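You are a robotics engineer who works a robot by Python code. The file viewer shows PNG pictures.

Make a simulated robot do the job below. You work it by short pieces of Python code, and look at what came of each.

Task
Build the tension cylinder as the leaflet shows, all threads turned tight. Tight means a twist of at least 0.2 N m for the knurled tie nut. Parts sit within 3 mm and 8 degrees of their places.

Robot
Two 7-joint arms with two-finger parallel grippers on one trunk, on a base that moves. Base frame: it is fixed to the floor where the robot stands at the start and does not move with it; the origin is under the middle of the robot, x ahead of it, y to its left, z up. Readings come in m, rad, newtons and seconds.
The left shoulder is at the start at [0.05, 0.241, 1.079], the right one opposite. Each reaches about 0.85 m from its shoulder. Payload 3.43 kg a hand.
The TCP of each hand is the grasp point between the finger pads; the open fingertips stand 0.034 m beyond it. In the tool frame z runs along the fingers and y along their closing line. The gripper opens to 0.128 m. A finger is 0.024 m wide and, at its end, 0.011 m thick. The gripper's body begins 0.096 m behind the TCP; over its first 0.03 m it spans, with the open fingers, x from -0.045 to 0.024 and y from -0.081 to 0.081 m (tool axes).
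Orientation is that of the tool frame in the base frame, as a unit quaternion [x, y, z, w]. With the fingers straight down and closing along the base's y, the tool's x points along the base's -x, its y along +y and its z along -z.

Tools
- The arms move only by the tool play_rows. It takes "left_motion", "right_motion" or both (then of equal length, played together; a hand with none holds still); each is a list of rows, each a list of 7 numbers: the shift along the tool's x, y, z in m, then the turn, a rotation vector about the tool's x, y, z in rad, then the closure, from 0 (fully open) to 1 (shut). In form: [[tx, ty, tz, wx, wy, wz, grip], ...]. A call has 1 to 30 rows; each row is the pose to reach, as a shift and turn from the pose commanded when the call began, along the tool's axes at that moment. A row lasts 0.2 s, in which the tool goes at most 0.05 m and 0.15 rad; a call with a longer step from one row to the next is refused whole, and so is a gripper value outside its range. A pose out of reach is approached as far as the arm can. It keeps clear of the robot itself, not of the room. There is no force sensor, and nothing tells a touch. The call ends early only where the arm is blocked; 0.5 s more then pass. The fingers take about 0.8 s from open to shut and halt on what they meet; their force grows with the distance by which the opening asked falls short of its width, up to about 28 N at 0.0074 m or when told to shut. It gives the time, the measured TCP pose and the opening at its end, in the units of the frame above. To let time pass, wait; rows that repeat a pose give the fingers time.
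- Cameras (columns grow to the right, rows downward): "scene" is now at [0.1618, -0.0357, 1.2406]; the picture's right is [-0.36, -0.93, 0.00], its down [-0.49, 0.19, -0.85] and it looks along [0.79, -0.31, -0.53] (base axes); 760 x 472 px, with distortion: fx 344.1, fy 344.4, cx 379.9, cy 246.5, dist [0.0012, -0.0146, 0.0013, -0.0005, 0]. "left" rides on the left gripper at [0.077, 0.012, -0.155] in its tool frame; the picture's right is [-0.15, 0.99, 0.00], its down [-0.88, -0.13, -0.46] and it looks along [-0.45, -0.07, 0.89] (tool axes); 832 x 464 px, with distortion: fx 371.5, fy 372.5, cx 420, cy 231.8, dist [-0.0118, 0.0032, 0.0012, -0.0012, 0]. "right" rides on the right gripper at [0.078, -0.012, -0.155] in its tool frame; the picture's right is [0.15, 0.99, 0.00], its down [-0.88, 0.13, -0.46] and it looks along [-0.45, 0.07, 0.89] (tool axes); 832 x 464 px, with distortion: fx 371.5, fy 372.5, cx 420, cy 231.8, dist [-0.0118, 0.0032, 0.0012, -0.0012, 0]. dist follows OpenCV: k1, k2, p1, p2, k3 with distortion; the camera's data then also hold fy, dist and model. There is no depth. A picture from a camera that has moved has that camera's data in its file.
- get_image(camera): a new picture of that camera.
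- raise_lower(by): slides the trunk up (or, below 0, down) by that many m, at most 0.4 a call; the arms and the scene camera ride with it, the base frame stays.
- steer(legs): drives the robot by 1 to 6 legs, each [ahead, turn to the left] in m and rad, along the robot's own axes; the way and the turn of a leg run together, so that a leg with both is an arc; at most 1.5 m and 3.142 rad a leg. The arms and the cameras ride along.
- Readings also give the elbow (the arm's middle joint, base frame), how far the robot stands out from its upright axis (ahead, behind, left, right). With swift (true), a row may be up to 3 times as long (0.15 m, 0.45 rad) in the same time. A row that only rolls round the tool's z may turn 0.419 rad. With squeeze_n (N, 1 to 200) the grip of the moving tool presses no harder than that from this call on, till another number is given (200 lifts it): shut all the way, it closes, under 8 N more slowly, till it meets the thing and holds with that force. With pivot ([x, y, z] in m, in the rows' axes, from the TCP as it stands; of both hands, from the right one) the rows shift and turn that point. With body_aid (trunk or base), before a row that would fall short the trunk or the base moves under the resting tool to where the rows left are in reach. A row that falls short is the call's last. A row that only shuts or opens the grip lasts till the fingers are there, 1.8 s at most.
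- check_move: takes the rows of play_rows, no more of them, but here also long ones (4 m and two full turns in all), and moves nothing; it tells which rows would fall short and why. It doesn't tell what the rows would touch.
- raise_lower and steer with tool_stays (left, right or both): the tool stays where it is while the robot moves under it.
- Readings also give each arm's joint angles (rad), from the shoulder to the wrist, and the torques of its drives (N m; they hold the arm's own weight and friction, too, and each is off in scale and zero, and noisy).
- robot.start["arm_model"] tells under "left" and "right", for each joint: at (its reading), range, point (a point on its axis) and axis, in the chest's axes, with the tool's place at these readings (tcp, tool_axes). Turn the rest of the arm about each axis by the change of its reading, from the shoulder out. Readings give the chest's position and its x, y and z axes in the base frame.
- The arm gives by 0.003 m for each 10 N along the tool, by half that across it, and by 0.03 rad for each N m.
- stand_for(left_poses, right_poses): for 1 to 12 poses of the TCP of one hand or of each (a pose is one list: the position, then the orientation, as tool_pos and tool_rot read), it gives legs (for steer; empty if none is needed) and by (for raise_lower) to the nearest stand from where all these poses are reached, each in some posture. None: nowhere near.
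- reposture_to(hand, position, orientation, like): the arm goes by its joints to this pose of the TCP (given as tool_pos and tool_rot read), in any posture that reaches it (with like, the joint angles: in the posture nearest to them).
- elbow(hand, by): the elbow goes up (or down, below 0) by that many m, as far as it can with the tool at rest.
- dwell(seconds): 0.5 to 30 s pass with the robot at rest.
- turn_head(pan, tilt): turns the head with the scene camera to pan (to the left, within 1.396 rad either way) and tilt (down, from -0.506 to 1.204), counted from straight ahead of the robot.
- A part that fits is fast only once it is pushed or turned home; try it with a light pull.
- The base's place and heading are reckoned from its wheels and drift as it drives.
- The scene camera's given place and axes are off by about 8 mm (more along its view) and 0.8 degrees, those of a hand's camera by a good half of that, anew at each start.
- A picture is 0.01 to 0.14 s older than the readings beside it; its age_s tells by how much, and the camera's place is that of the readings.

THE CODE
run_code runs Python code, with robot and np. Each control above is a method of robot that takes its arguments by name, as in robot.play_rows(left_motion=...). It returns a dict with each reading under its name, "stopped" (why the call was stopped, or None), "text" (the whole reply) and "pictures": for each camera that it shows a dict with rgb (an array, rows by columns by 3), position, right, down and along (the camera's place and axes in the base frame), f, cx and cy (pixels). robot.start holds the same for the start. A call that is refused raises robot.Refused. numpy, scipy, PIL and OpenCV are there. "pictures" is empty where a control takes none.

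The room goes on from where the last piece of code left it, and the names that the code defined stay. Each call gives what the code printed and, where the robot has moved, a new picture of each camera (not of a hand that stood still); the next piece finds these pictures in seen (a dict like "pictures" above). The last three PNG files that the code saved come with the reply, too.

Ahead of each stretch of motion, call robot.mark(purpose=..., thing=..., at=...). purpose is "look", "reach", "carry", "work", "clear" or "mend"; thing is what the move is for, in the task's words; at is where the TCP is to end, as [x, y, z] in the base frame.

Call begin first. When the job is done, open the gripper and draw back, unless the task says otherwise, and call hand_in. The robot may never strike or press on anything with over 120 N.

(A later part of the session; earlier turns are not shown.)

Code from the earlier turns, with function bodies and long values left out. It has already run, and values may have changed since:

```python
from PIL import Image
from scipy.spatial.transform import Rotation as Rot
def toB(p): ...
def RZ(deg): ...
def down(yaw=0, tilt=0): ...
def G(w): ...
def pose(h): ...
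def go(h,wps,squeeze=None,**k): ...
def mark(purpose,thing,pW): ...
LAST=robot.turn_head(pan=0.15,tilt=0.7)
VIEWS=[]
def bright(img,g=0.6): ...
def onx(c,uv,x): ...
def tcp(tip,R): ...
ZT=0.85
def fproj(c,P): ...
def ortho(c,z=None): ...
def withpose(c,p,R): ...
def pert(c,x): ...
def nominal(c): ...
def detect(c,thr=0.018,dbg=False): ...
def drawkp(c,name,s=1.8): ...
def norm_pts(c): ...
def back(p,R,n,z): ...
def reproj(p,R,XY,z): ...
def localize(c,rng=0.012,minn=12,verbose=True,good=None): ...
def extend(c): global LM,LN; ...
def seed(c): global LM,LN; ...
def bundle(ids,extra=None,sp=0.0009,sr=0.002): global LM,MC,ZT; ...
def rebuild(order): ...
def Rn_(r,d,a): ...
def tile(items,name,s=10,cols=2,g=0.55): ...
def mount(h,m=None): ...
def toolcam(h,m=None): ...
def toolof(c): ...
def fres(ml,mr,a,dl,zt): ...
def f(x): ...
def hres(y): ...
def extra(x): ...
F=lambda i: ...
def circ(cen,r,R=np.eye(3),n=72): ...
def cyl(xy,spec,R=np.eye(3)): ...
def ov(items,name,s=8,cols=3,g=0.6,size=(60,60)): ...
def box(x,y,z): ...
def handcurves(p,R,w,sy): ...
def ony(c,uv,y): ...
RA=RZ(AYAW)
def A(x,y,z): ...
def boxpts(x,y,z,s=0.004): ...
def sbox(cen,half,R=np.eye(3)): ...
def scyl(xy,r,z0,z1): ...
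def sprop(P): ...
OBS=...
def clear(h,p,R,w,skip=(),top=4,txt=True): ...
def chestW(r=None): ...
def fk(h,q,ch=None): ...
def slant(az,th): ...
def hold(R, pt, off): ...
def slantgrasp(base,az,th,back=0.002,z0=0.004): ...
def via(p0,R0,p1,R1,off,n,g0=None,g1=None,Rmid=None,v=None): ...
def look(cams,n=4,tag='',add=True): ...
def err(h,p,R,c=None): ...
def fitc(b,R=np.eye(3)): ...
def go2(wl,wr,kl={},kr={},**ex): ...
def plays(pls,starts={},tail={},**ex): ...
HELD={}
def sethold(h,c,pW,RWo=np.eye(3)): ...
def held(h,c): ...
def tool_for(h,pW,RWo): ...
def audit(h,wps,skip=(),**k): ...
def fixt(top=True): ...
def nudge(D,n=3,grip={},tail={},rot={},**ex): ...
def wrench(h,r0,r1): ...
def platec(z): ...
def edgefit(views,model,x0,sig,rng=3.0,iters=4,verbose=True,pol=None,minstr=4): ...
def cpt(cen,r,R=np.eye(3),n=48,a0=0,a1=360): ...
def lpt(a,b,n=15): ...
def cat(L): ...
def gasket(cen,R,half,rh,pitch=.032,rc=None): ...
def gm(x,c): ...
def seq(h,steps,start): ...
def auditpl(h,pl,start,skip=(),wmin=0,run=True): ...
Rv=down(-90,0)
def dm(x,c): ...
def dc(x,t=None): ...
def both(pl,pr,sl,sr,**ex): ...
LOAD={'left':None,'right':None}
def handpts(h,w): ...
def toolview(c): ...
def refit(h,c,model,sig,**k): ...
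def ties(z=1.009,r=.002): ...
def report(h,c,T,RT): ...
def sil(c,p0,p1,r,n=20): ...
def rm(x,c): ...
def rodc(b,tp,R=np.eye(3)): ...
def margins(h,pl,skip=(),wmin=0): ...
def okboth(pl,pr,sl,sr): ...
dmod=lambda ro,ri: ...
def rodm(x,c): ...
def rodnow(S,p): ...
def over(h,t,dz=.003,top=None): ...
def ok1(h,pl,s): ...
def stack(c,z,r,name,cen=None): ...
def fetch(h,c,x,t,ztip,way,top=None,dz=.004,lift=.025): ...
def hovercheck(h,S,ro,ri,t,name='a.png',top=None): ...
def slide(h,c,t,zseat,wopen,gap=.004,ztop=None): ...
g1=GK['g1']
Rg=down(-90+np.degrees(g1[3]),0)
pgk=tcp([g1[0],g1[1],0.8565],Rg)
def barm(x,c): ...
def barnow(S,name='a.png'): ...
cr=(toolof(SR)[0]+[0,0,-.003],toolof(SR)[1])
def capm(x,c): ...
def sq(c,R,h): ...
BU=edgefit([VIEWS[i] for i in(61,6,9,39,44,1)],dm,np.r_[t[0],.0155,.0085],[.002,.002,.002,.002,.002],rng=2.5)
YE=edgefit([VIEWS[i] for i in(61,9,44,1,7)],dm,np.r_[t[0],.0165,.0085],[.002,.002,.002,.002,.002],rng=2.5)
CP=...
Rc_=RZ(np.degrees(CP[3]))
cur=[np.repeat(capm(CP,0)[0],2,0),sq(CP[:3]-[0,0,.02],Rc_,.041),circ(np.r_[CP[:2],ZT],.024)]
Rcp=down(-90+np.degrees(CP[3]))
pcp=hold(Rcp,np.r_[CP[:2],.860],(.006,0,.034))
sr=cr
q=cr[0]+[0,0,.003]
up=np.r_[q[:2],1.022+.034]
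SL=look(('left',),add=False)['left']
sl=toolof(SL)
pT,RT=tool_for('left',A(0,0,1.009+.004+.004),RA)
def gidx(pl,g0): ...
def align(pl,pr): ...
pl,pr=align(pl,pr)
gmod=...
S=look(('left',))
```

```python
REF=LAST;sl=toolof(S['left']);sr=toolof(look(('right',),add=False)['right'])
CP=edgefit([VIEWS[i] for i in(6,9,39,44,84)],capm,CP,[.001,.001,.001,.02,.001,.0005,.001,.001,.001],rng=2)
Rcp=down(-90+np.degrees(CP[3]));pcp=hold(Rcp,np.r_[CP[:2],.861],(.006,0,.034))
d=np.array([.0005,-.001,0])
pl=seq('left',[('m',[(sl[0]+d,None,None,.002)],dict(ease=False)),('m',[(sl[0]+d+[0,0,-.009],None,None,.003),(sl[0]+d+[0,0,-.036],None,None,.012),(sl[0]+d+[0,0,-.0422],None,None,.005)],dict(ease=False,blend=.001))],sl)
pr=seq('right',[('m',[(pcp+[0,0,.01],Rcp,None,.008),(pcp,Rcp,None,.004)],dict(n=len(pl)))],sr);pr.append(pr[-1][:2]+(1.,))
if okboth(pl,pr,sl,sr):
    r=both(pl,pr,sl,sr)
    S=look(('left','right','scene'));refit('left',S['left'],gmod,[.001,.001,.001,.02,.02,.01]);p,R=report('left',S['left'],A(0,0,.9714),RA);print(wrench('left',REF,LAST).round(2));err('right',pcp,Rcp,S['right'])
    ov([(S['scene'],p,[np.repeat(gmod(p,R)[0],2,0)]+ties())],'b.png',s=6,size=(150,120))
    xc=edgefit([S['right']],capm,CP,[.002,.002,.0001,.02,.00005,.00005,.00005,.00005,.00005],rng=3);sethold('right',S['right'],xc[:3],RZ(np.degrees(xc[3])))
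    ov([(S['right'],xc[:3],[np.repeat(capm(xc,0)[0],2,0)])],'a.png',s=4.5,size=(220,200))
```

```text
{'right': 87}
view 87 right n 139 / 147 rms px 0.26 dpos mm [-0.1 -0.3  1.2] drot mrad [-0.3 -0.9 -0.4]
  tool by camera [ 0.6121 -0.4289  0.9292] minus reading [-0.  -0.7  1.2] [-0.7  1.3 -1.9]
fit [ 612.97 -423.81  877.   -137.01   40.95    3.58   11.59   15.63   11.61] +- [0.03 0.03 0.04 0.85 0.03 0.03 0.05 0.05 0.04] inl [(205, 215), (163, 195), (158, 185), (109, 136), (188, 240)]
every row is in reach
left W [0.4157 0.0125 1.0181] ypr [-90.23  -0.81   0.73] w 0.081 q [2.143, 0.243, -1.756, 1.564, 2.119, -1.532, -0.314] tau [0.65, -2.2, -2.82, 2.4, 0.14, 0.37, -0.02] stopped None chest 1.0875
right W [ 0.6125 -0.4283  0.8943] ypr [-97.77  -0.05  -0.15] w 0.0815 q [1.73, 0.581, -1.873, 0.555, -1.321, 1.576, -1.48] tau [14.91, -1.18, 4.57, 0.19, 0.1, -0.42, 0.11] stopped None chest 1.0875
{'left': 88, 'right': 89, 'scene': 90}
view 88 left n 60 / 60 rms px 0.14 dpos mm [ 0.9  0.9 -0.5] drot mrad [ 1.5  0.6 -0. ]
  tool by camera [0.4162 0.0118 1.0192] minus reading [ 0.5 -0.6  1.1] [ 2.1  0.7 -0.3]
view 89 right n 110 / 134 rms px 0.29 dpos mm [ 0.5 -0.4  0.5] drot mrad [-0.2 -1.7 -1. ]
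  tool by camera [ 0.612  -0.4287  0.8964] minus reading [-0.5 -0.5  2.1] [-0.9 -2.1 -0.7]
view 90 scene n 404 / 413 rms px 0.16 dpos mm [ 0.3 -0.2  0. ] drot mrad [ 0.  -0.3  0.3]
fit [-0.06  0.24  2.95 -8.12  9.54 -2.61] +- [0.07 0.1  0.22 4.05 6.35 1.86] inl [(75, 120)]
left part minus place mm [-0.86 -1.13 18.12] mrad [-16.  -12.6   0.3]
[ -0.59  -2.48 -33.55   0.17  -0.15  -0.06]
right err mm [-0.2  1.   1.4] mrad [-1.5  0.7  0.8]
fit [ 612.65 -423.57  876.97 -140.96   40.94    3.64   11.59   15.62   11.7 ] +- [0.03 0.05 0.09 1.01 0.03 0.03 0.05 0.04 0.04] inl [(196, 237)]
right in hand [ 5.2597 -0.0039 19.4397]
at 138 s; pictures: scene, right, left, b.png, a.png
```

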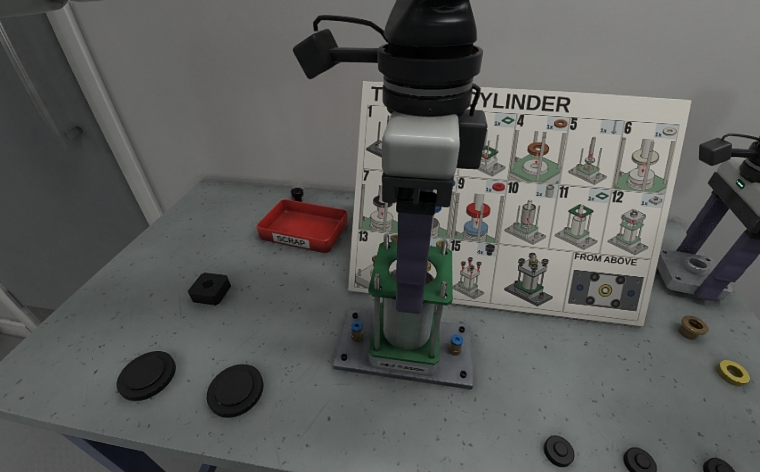

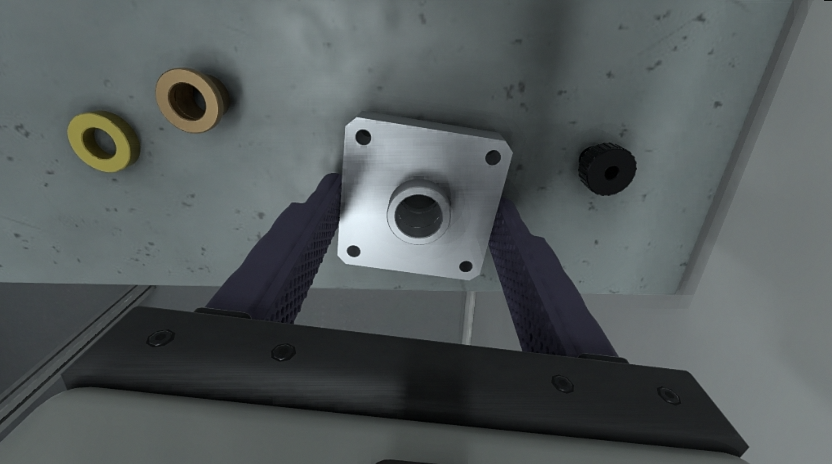

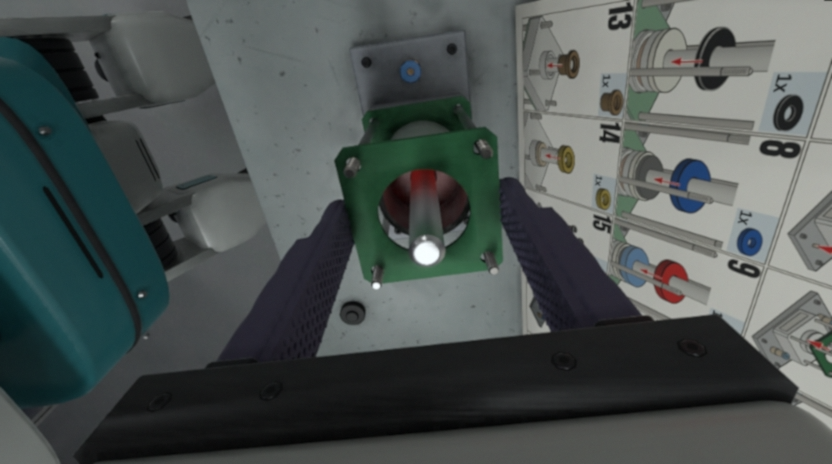

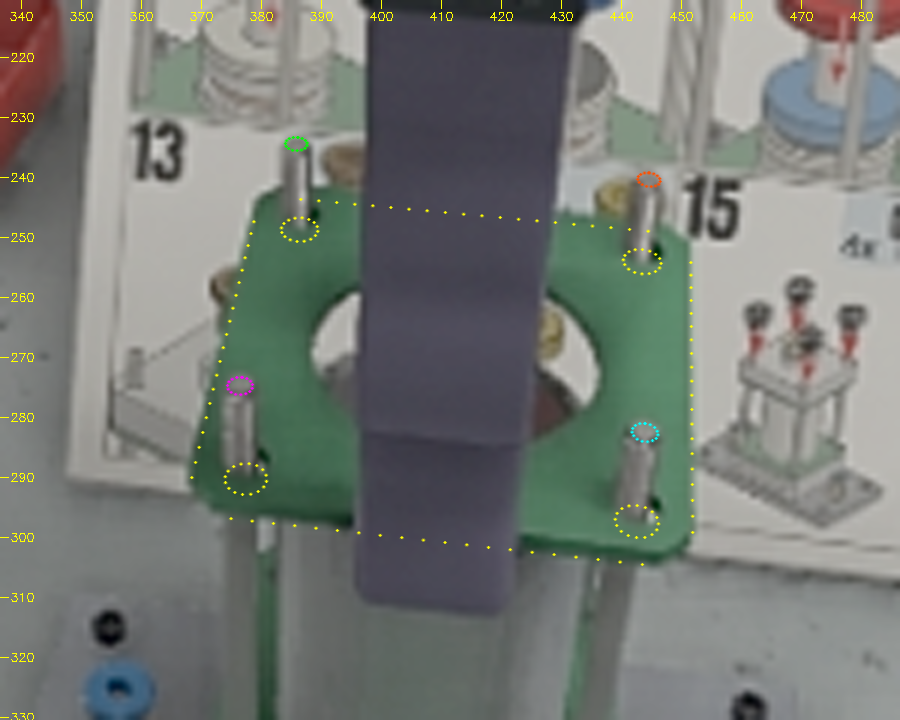

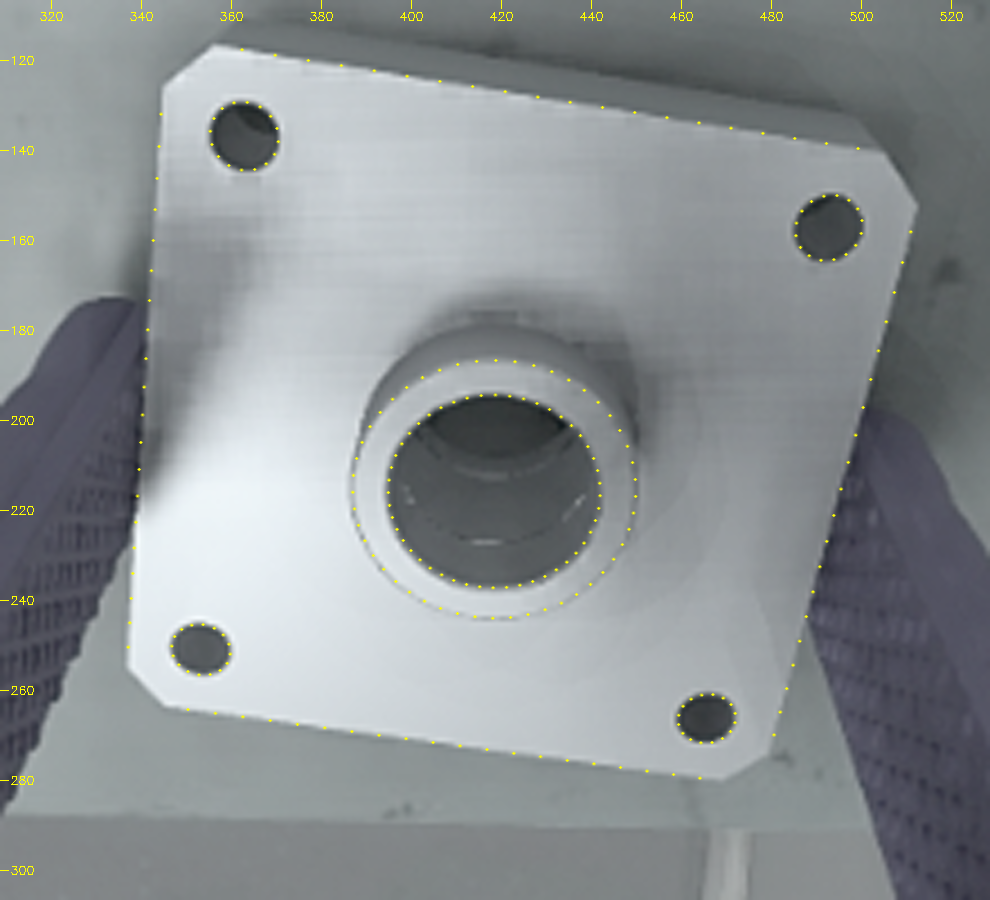

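```python
SR=S['right']
act=toolof(S['left'])[0];cmd=pl[-1][0];print(act-cmd)
mark('mend','second gasket',act+[0,0,.002])
r=nudge({'left':[[0,0,(act-cmd)[2]+.0015],[.0007,.0011,(act-cmd)[2]+.0015]]},[3,1])
S=look(('left','scene'));hp,hR=refit('left',S['left'],gmod,[.001,.001,.002,.02,.02,.01],rng=4);HELD['left']=(hp,hR);p,R=report('left',S['left'],A(0,0,.9714),RA);print(wrench('left',REF,LAST).round(2))
def gnow(S,p,R):
    x=edgefit([S['left'],S['scene']],lambda x,c:gasket(x[:3],Rot.from_rotvec(x[3:]).as_matrix(),.0409,.00345),np.r_[p,Rot.from_matrix(R).as_rotvec()],[.001,.001,.001,.01,.01,.01],rng=2);print((x[:3]-A(0,0,.9714))*1e3)
    p,R=x[:3],Rot.from_rotvec(x[3:]).as_matrix()
    ov([(S['left'],p,[np.repeat(gmod(p,R)[0],2,0)]+ties()+ties(p[2],.003))],'a.png',s=6,size=(200,190))
    ov([(S['scene'],p,[np.repeat(gmod(p,R)[0],2,0)]+ties())],'b.png',s=7,size=(150,120));return p,R
p,R=gnow(S,p,R)
```

```text
[-0.0013 -0.0008  0.0177]
left W [0.4163 0.0135 1.0201] ypr [-90.28  -0.2   -0.11] w 0.081 q [2.154, 0.234, -1.768, 1.543, 2.142, -1.545, -0.332] tau [12.55, 3.67, 5.37, -3.19, -0.07, 0.11, -0.04] stopped None chest 1.0874
{'left': 91, 'scene': 92}
view 91 left n 63 / 63 rms px 0.16 dpos mm [0.3 0.6 0.8] drot mrad [ 3.5  1.5 -1.1]
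  tool by camera [0.4179 0.0129 1.0214] minus reading [ 1.6 -0.6  1.3] [ 2.2  0.7 -1. ]
view 92 scene n 410 / 427 rms px 0.15 dpos mm [ 0.2 -0.2 -0.1] drot mrad [-0.1 -0.3  0.3]
fit [-0.02  0.58  3.46 -8.54  6.42 -0.18] +- [0.06 0.09 0.21 3.93 6.2  1.98] inl [(80, 116)]
left part minus place mm [ 0.38  0.87 23.83] mrad [-13.7   8.5  -1.5]
[ 0.2   0.1  -0.77  0.   -0.02 -0.07]
fit [417.74  13.71 995.25 -11.13   7.3   -6.49] +- [0.05 0.05 0.12 3.11 3.53 1.57] inl [(77, 114), (72, 94)]
[ 0.3423  0.9132 23.8454]
at 139 s; pictures: scene, a.png, b.png
```

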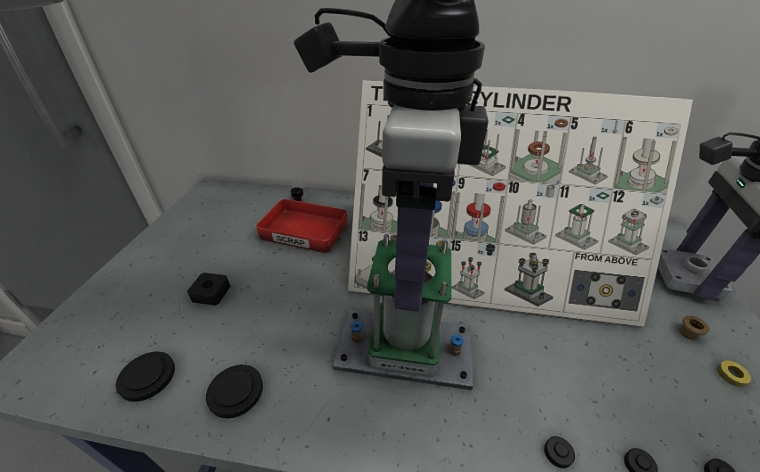

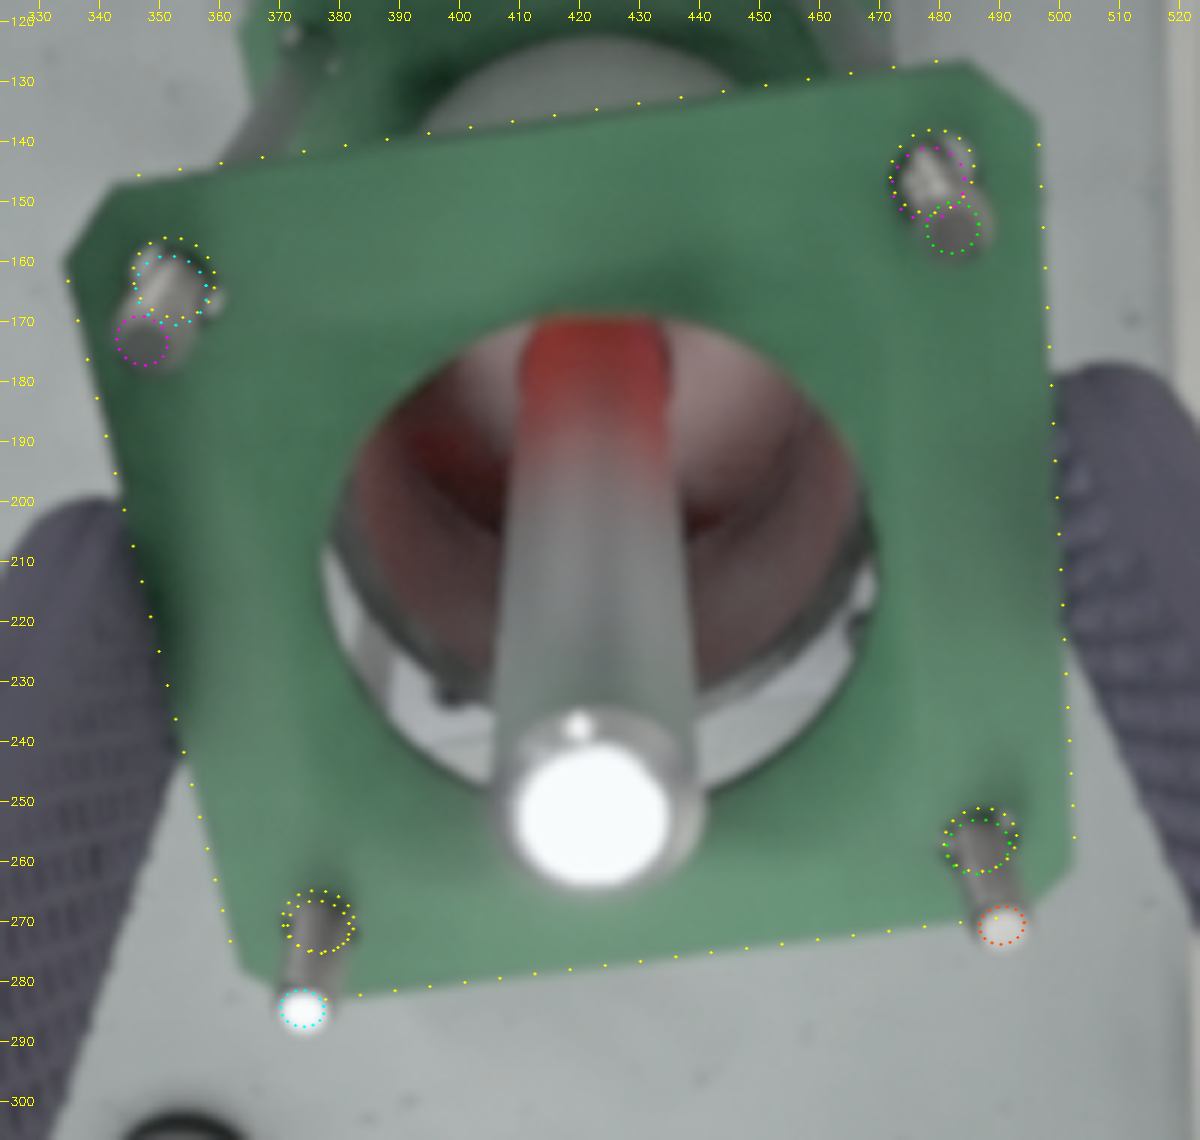

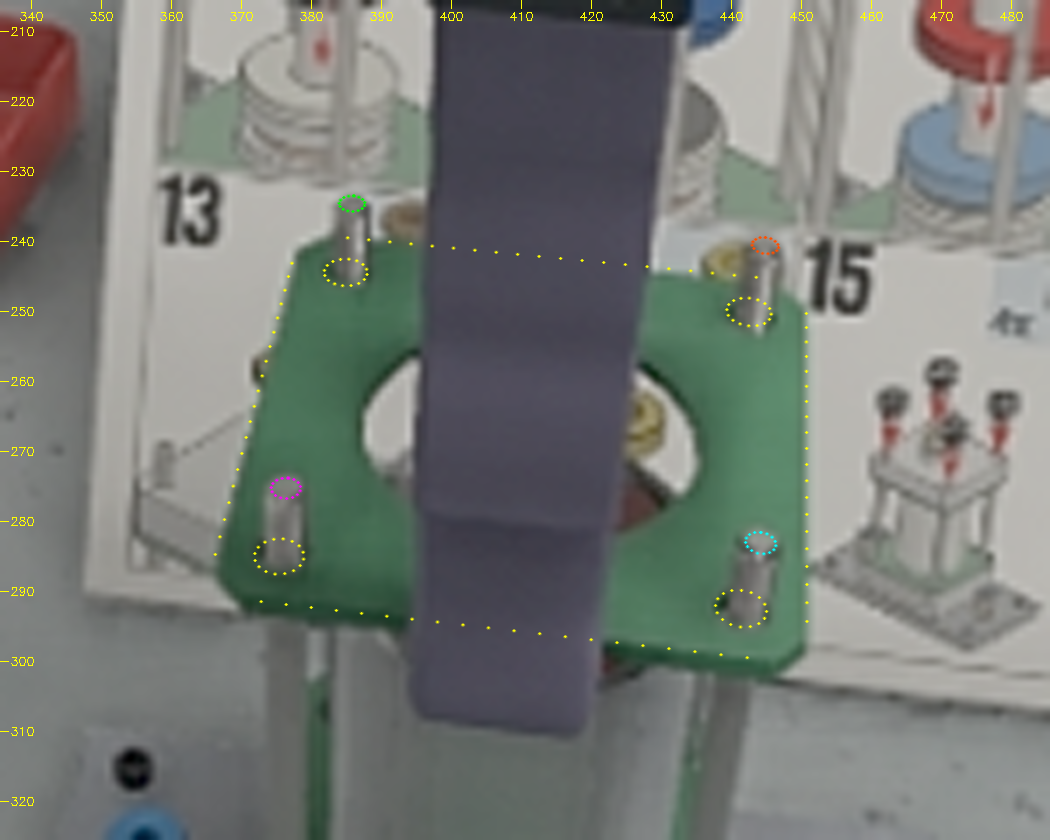

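```python
r=nudge({'left':[[-.0003,-.0011,-.001],[-.0003,-.0011,-.0045]]},[1,2],rot={'left':[0,0,.003]})
S=look(('left','scene'));p,R=report('left',S['left'],A(0,0,.9714),RA);print(wrench('left',REF,LAST).round(2));p,R=gnow(S,p,R)
```

```text
left W [0.4173 0.0118 1.019 ] ypr [-89.71  -0.4   -0.23] w 0.081 q [2.149, 0.234, -1.77, 1.548, 2.138, -1.536, -0.319] tau [10.9, 2.62, 4.89, -2.76, -0.08, -0.02, 0.01] stopped None chest 1.0876
{'left': 93, 'scene': 94}
view 93 left n 61 / 62 rms px 0.18 dpos mm [-0.1 -0.1  1.1] drot mrad [-0.2  0.5  0.2]
  tool by camera [0.4175 0.012  1.0189] minus reading [ 0.2  0.2 -0.1] [ 1.2 -1.2 -1.5]
view 94 scene n 415 / 420 rms px 0.14 dpos mm [ 0.2 -0.2 -0. ] drot mrad [-0.  -0.4  0.3]
left part minus place mm [-0.06 -0.19 21.28] mrad [-18.2   8.5   7.8]
[-0.13 -0.16 -3.8   0.1  -0.04 -0.03]
fit [417.4   12.44 992.82 -11.     9.27   7.34] +- [0.06 0.06 0.14 3.22 3.85 1.74] inl [(67, 111), (56, 94)]
[ 0.0043 -0.3609 21.4213]
at 140 s; pictures: scene, a.png, b.png
```

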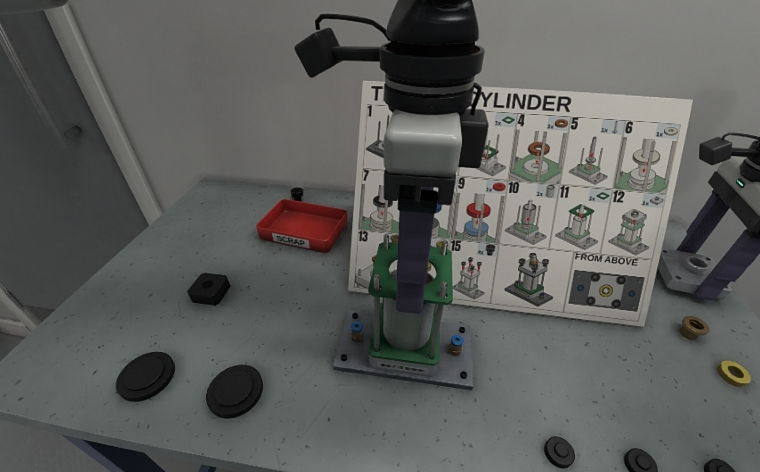

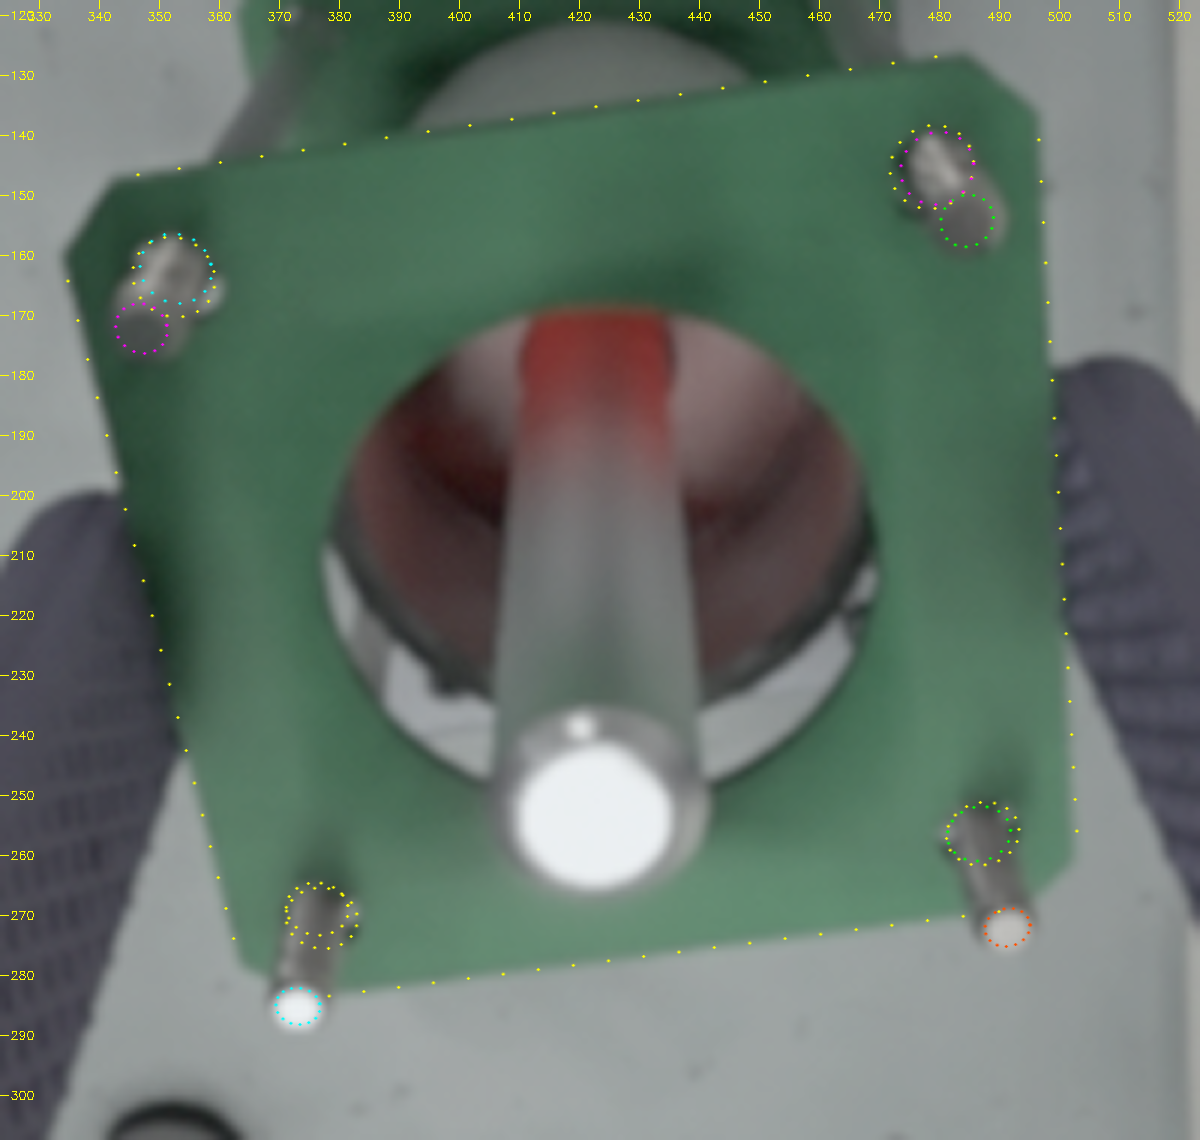

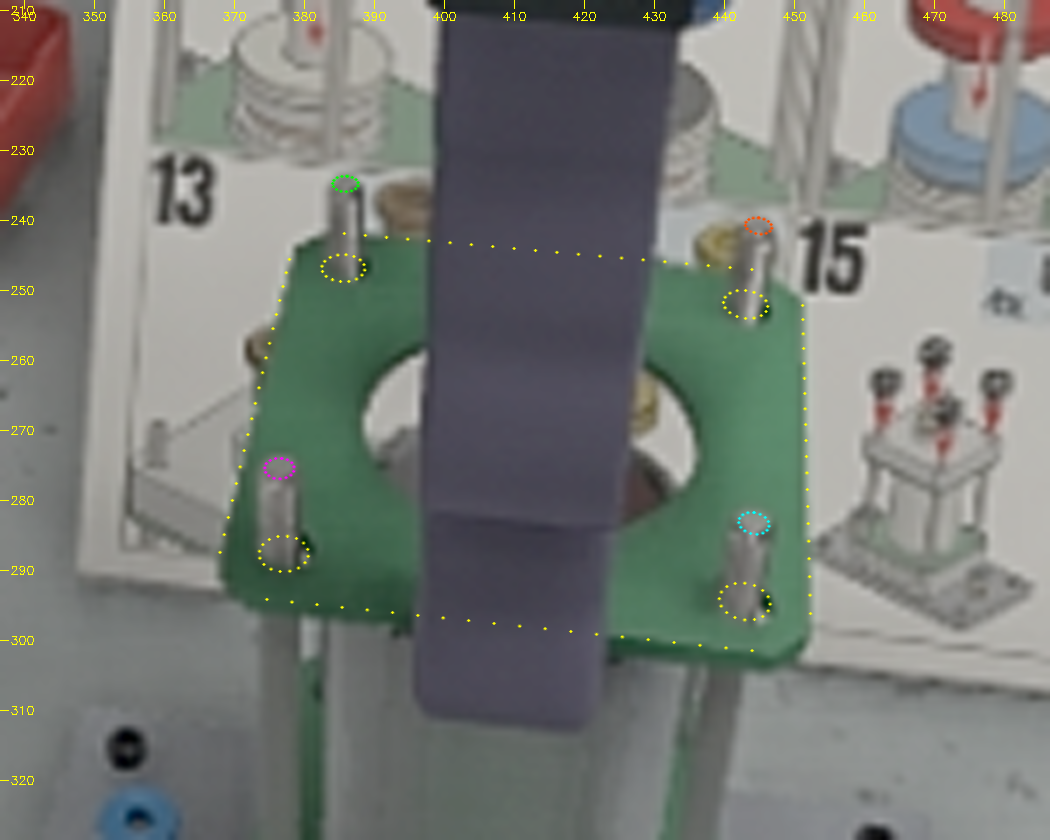

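```python
import inspect
S=look(['left','scene'])
p,R=held('left',S['left']);p,R=gnow(S,p,R)
print(Rot.from_matrix(R@RA.T).as_rotvec()*1e3, wrench('left',REF,LAST))
Image.fromarray(S['left']['rgb']).save('c.png')
```

```text
{'left': 95, 'scene': 96}
view 95 left n 61 / 62 rms px 0.15 dpos mm [-0.  -0.1  1.1] drot mrad [-0.1  0.7  0.2]
  tool by camera [0.4176 0.012  1.0189] minus reading [ 0.3  0.2 -0.1] [ 1.3 -1.  -1.5]
view 96 scene n 410 / 421 rms px 0.14 dpos mm [ 0.2 -0.1 -0. ] drot mrad [-0.1 -0.4  0.3]
fit [417.47  12.49 992.87 -11.81   8.33   9.  ] +- [0.06 0.06 0.14 3.23 3.82 1.68] inl [(69, 117), (56, 98)]
[ 0.0743 -0.3125 21.4697]
[-11.7968   8.3544  12.4947] [-0.1331 -0.1562 -3.8042  0.0951 -0.0375 -0.0285]
at 140 s; pictures: a.png, b.png, c.png
```

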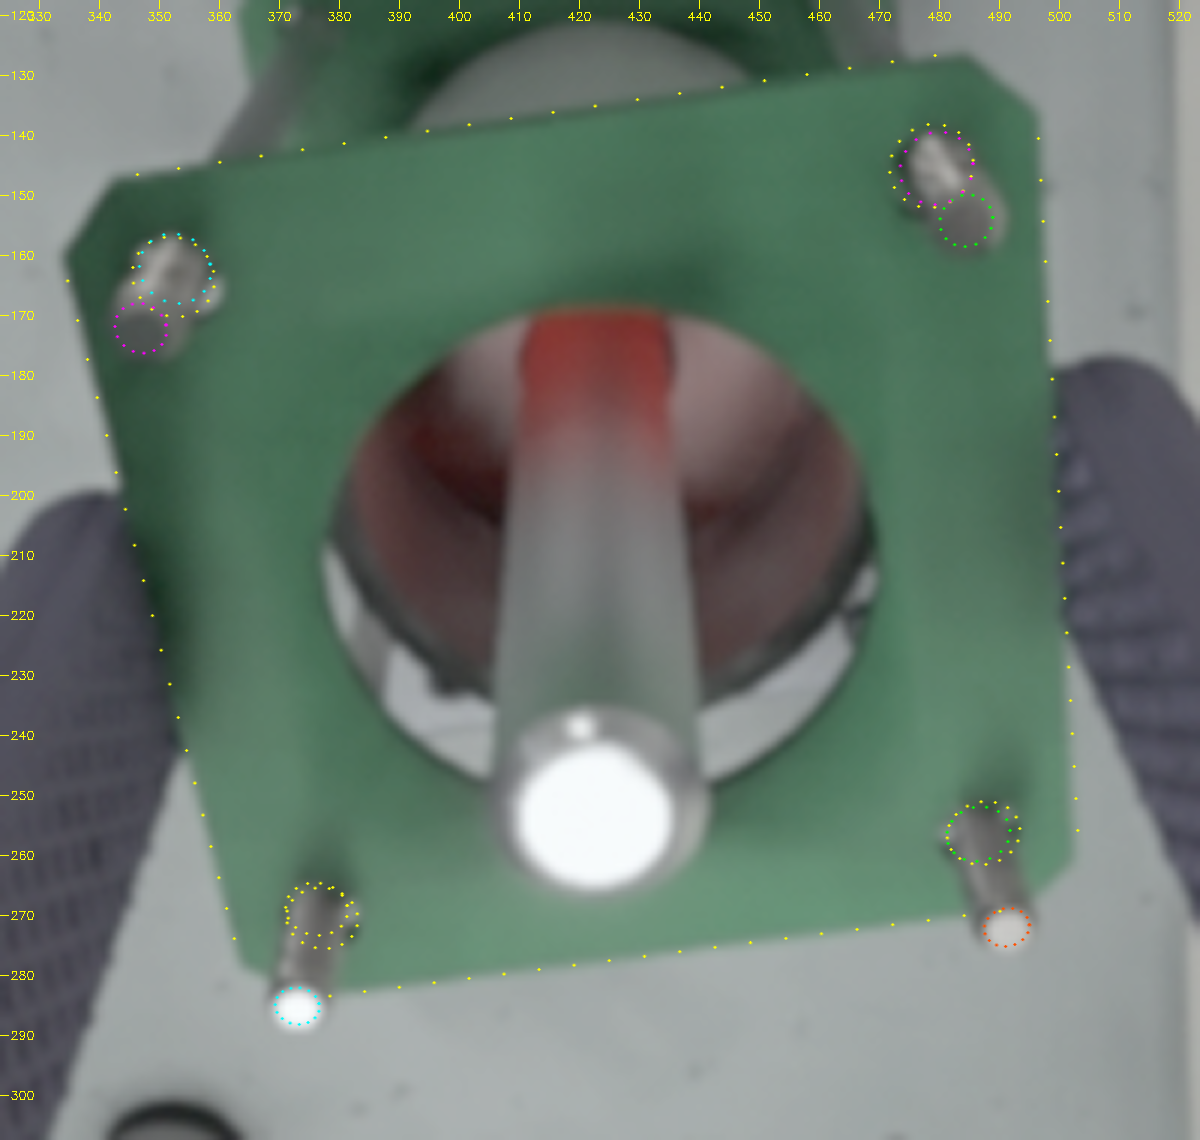

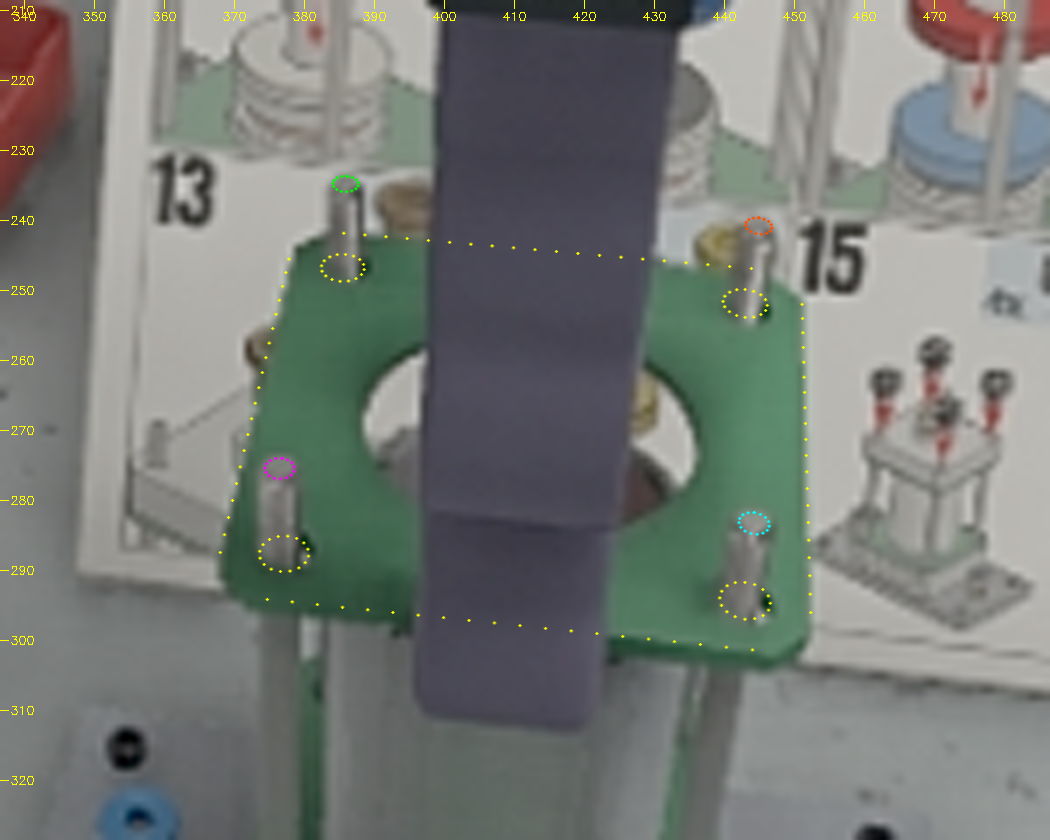

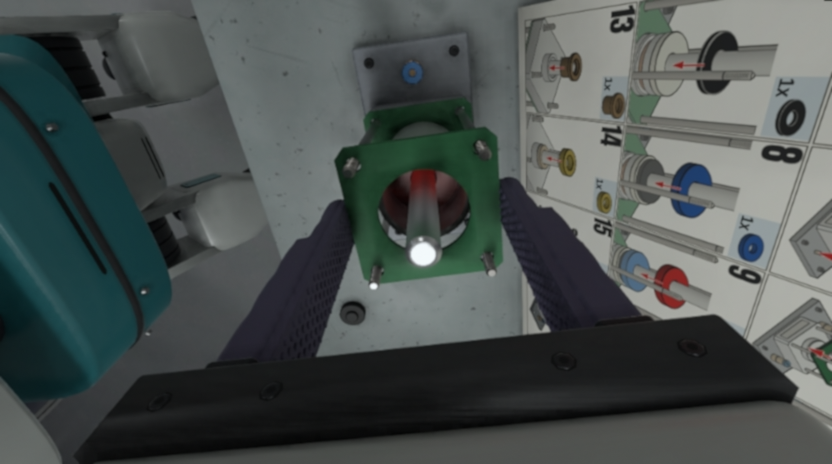

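```python
mark('carry','second gasket',[0.4176,0.0125,1.017])
nudge({'left':[0,0.0006,0]},n=4,rot={'left':[0,0,-0.012]})
S=look(['left','scene'])
p,R=held('left',S['left']);p,R=gnow(S,p,R)
print(Rot.from_matrix(R@RA.T).as_rotvec()*1e3, wrench('left',REF,LAST))
```

```text
left W [0.4174 0.0116 1.0189] ypr [-90.13  -0.5   -0.28] w 0.081 q [2.147, 0.236, -1.766, 1.546, 2.138, -1.538, -0.328] tau [10.71, 1.85, 4.84, -2.66, 0.0, -0.01, -0.27] stopped None chest 1.0875
{'left': 97, 'scene': 98}
view 97 left n 62 / 63 rms px 0.19 dpos mm [0.6 0.8 0.1] drot mrad [ 1.3 -1.1  1.4]
  tool by camera [0.4178 0.0118 1.0188] minus reading [ 0.4  0.2 -0.1] [-0.7 -0.6 -1.2]
view 98 scene n 415 / 421 rms px 0.14 dpos mm [ 0.2 -0.2  0. ] drot mrad [-0.1 -0.3  0.3]
fit [417.76  12.32 992.7  -21.16  10.34   1.47] +- [0.06 0.06 0.13 3.26 3.85 1.82] inl [(67, 108), (56, 95)]
[ 0.3596 -0.4814 21.304 ]
[-21.1405  10.3739   4.9618] [-0.1818 -0.4947 -4.356   0.1279 -0.0013 -0.2991]
at 141 s; pictures: scene, a.png, b.png
```

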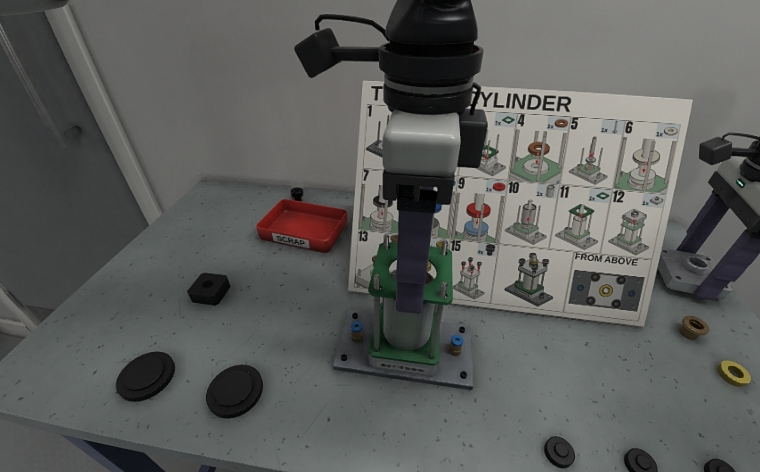

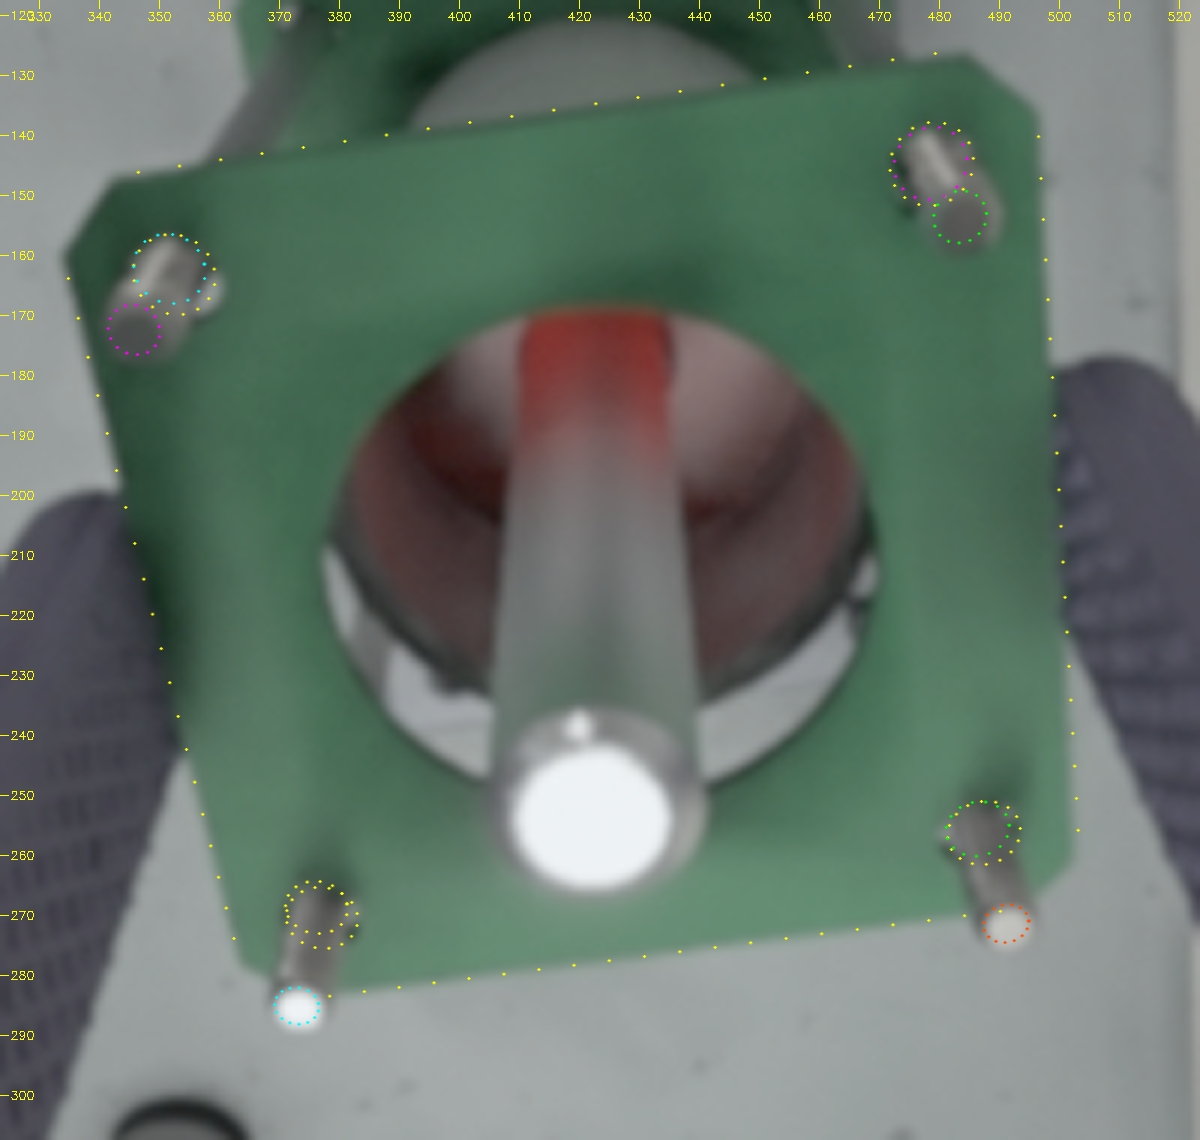

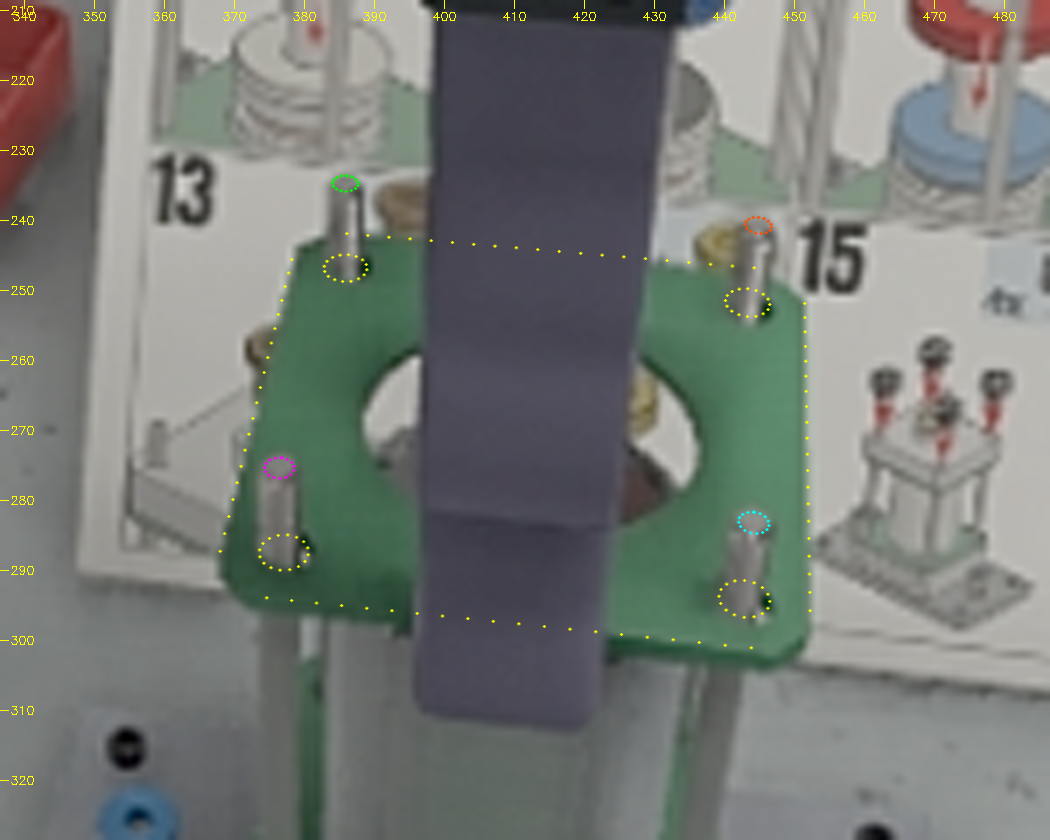

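```python
mark('carry','second gasket',[0.4174,0.0125,1.017])
nudge({'left':[-0.0006,0.0012,0]},n=4)
S=look(['left','scene'])
p,R=held('left',S['left']);p,R=gnow(S,p,R)
print(Rot.from_matrix(R@RA.T).as_rotvec()*1e3, wrench('left',REF,LAST))
```

```text
left W [0.4156 0.013  1.0164] ypr [-90.54  -0.3   -0.17] w 0.081 q [2.145, 0.237, -1.768, 1.555, 2.133, -1.536, -0.328] tau [12.75, 3.01, 5.66, -3.09, 0.18, -0.37, -0.05] stopped None chest 1.0875
{'left': 99, 'scene': 100}
view 99 left n 59 / 59 rms px 0.14 dpos mm [-0.5  0.5  0.8] drot mrad [ 2.2 -1.7 -1.3]
  tool by camera [0.4171 0.0129 1.0167] minus reading [ 1.5 -0.1  0.3] [ 2.3  0.3 -1.2]
view 100 scene n 407 / 410 rms px 0.14 dpos mm [ 0.1 -0.2 -0. ] drot mrad [-0.1 -0.4  0.3]
fit [416.93  13.38 990.28 -10.21   9.92 -11.97] +- [0.06 0.06 0.12 3.18 3.81 1.57] inl [(70, 115), (64, 102)]
[-0.4698  0.5777 18.8837]
[-10.1951   9.9405  -8.476 ] [-1.3112  0.9068  0.5212  0.0995 -0.0249 -0.0824]
at 142 s; pictures: scene, a.png, b.png
```

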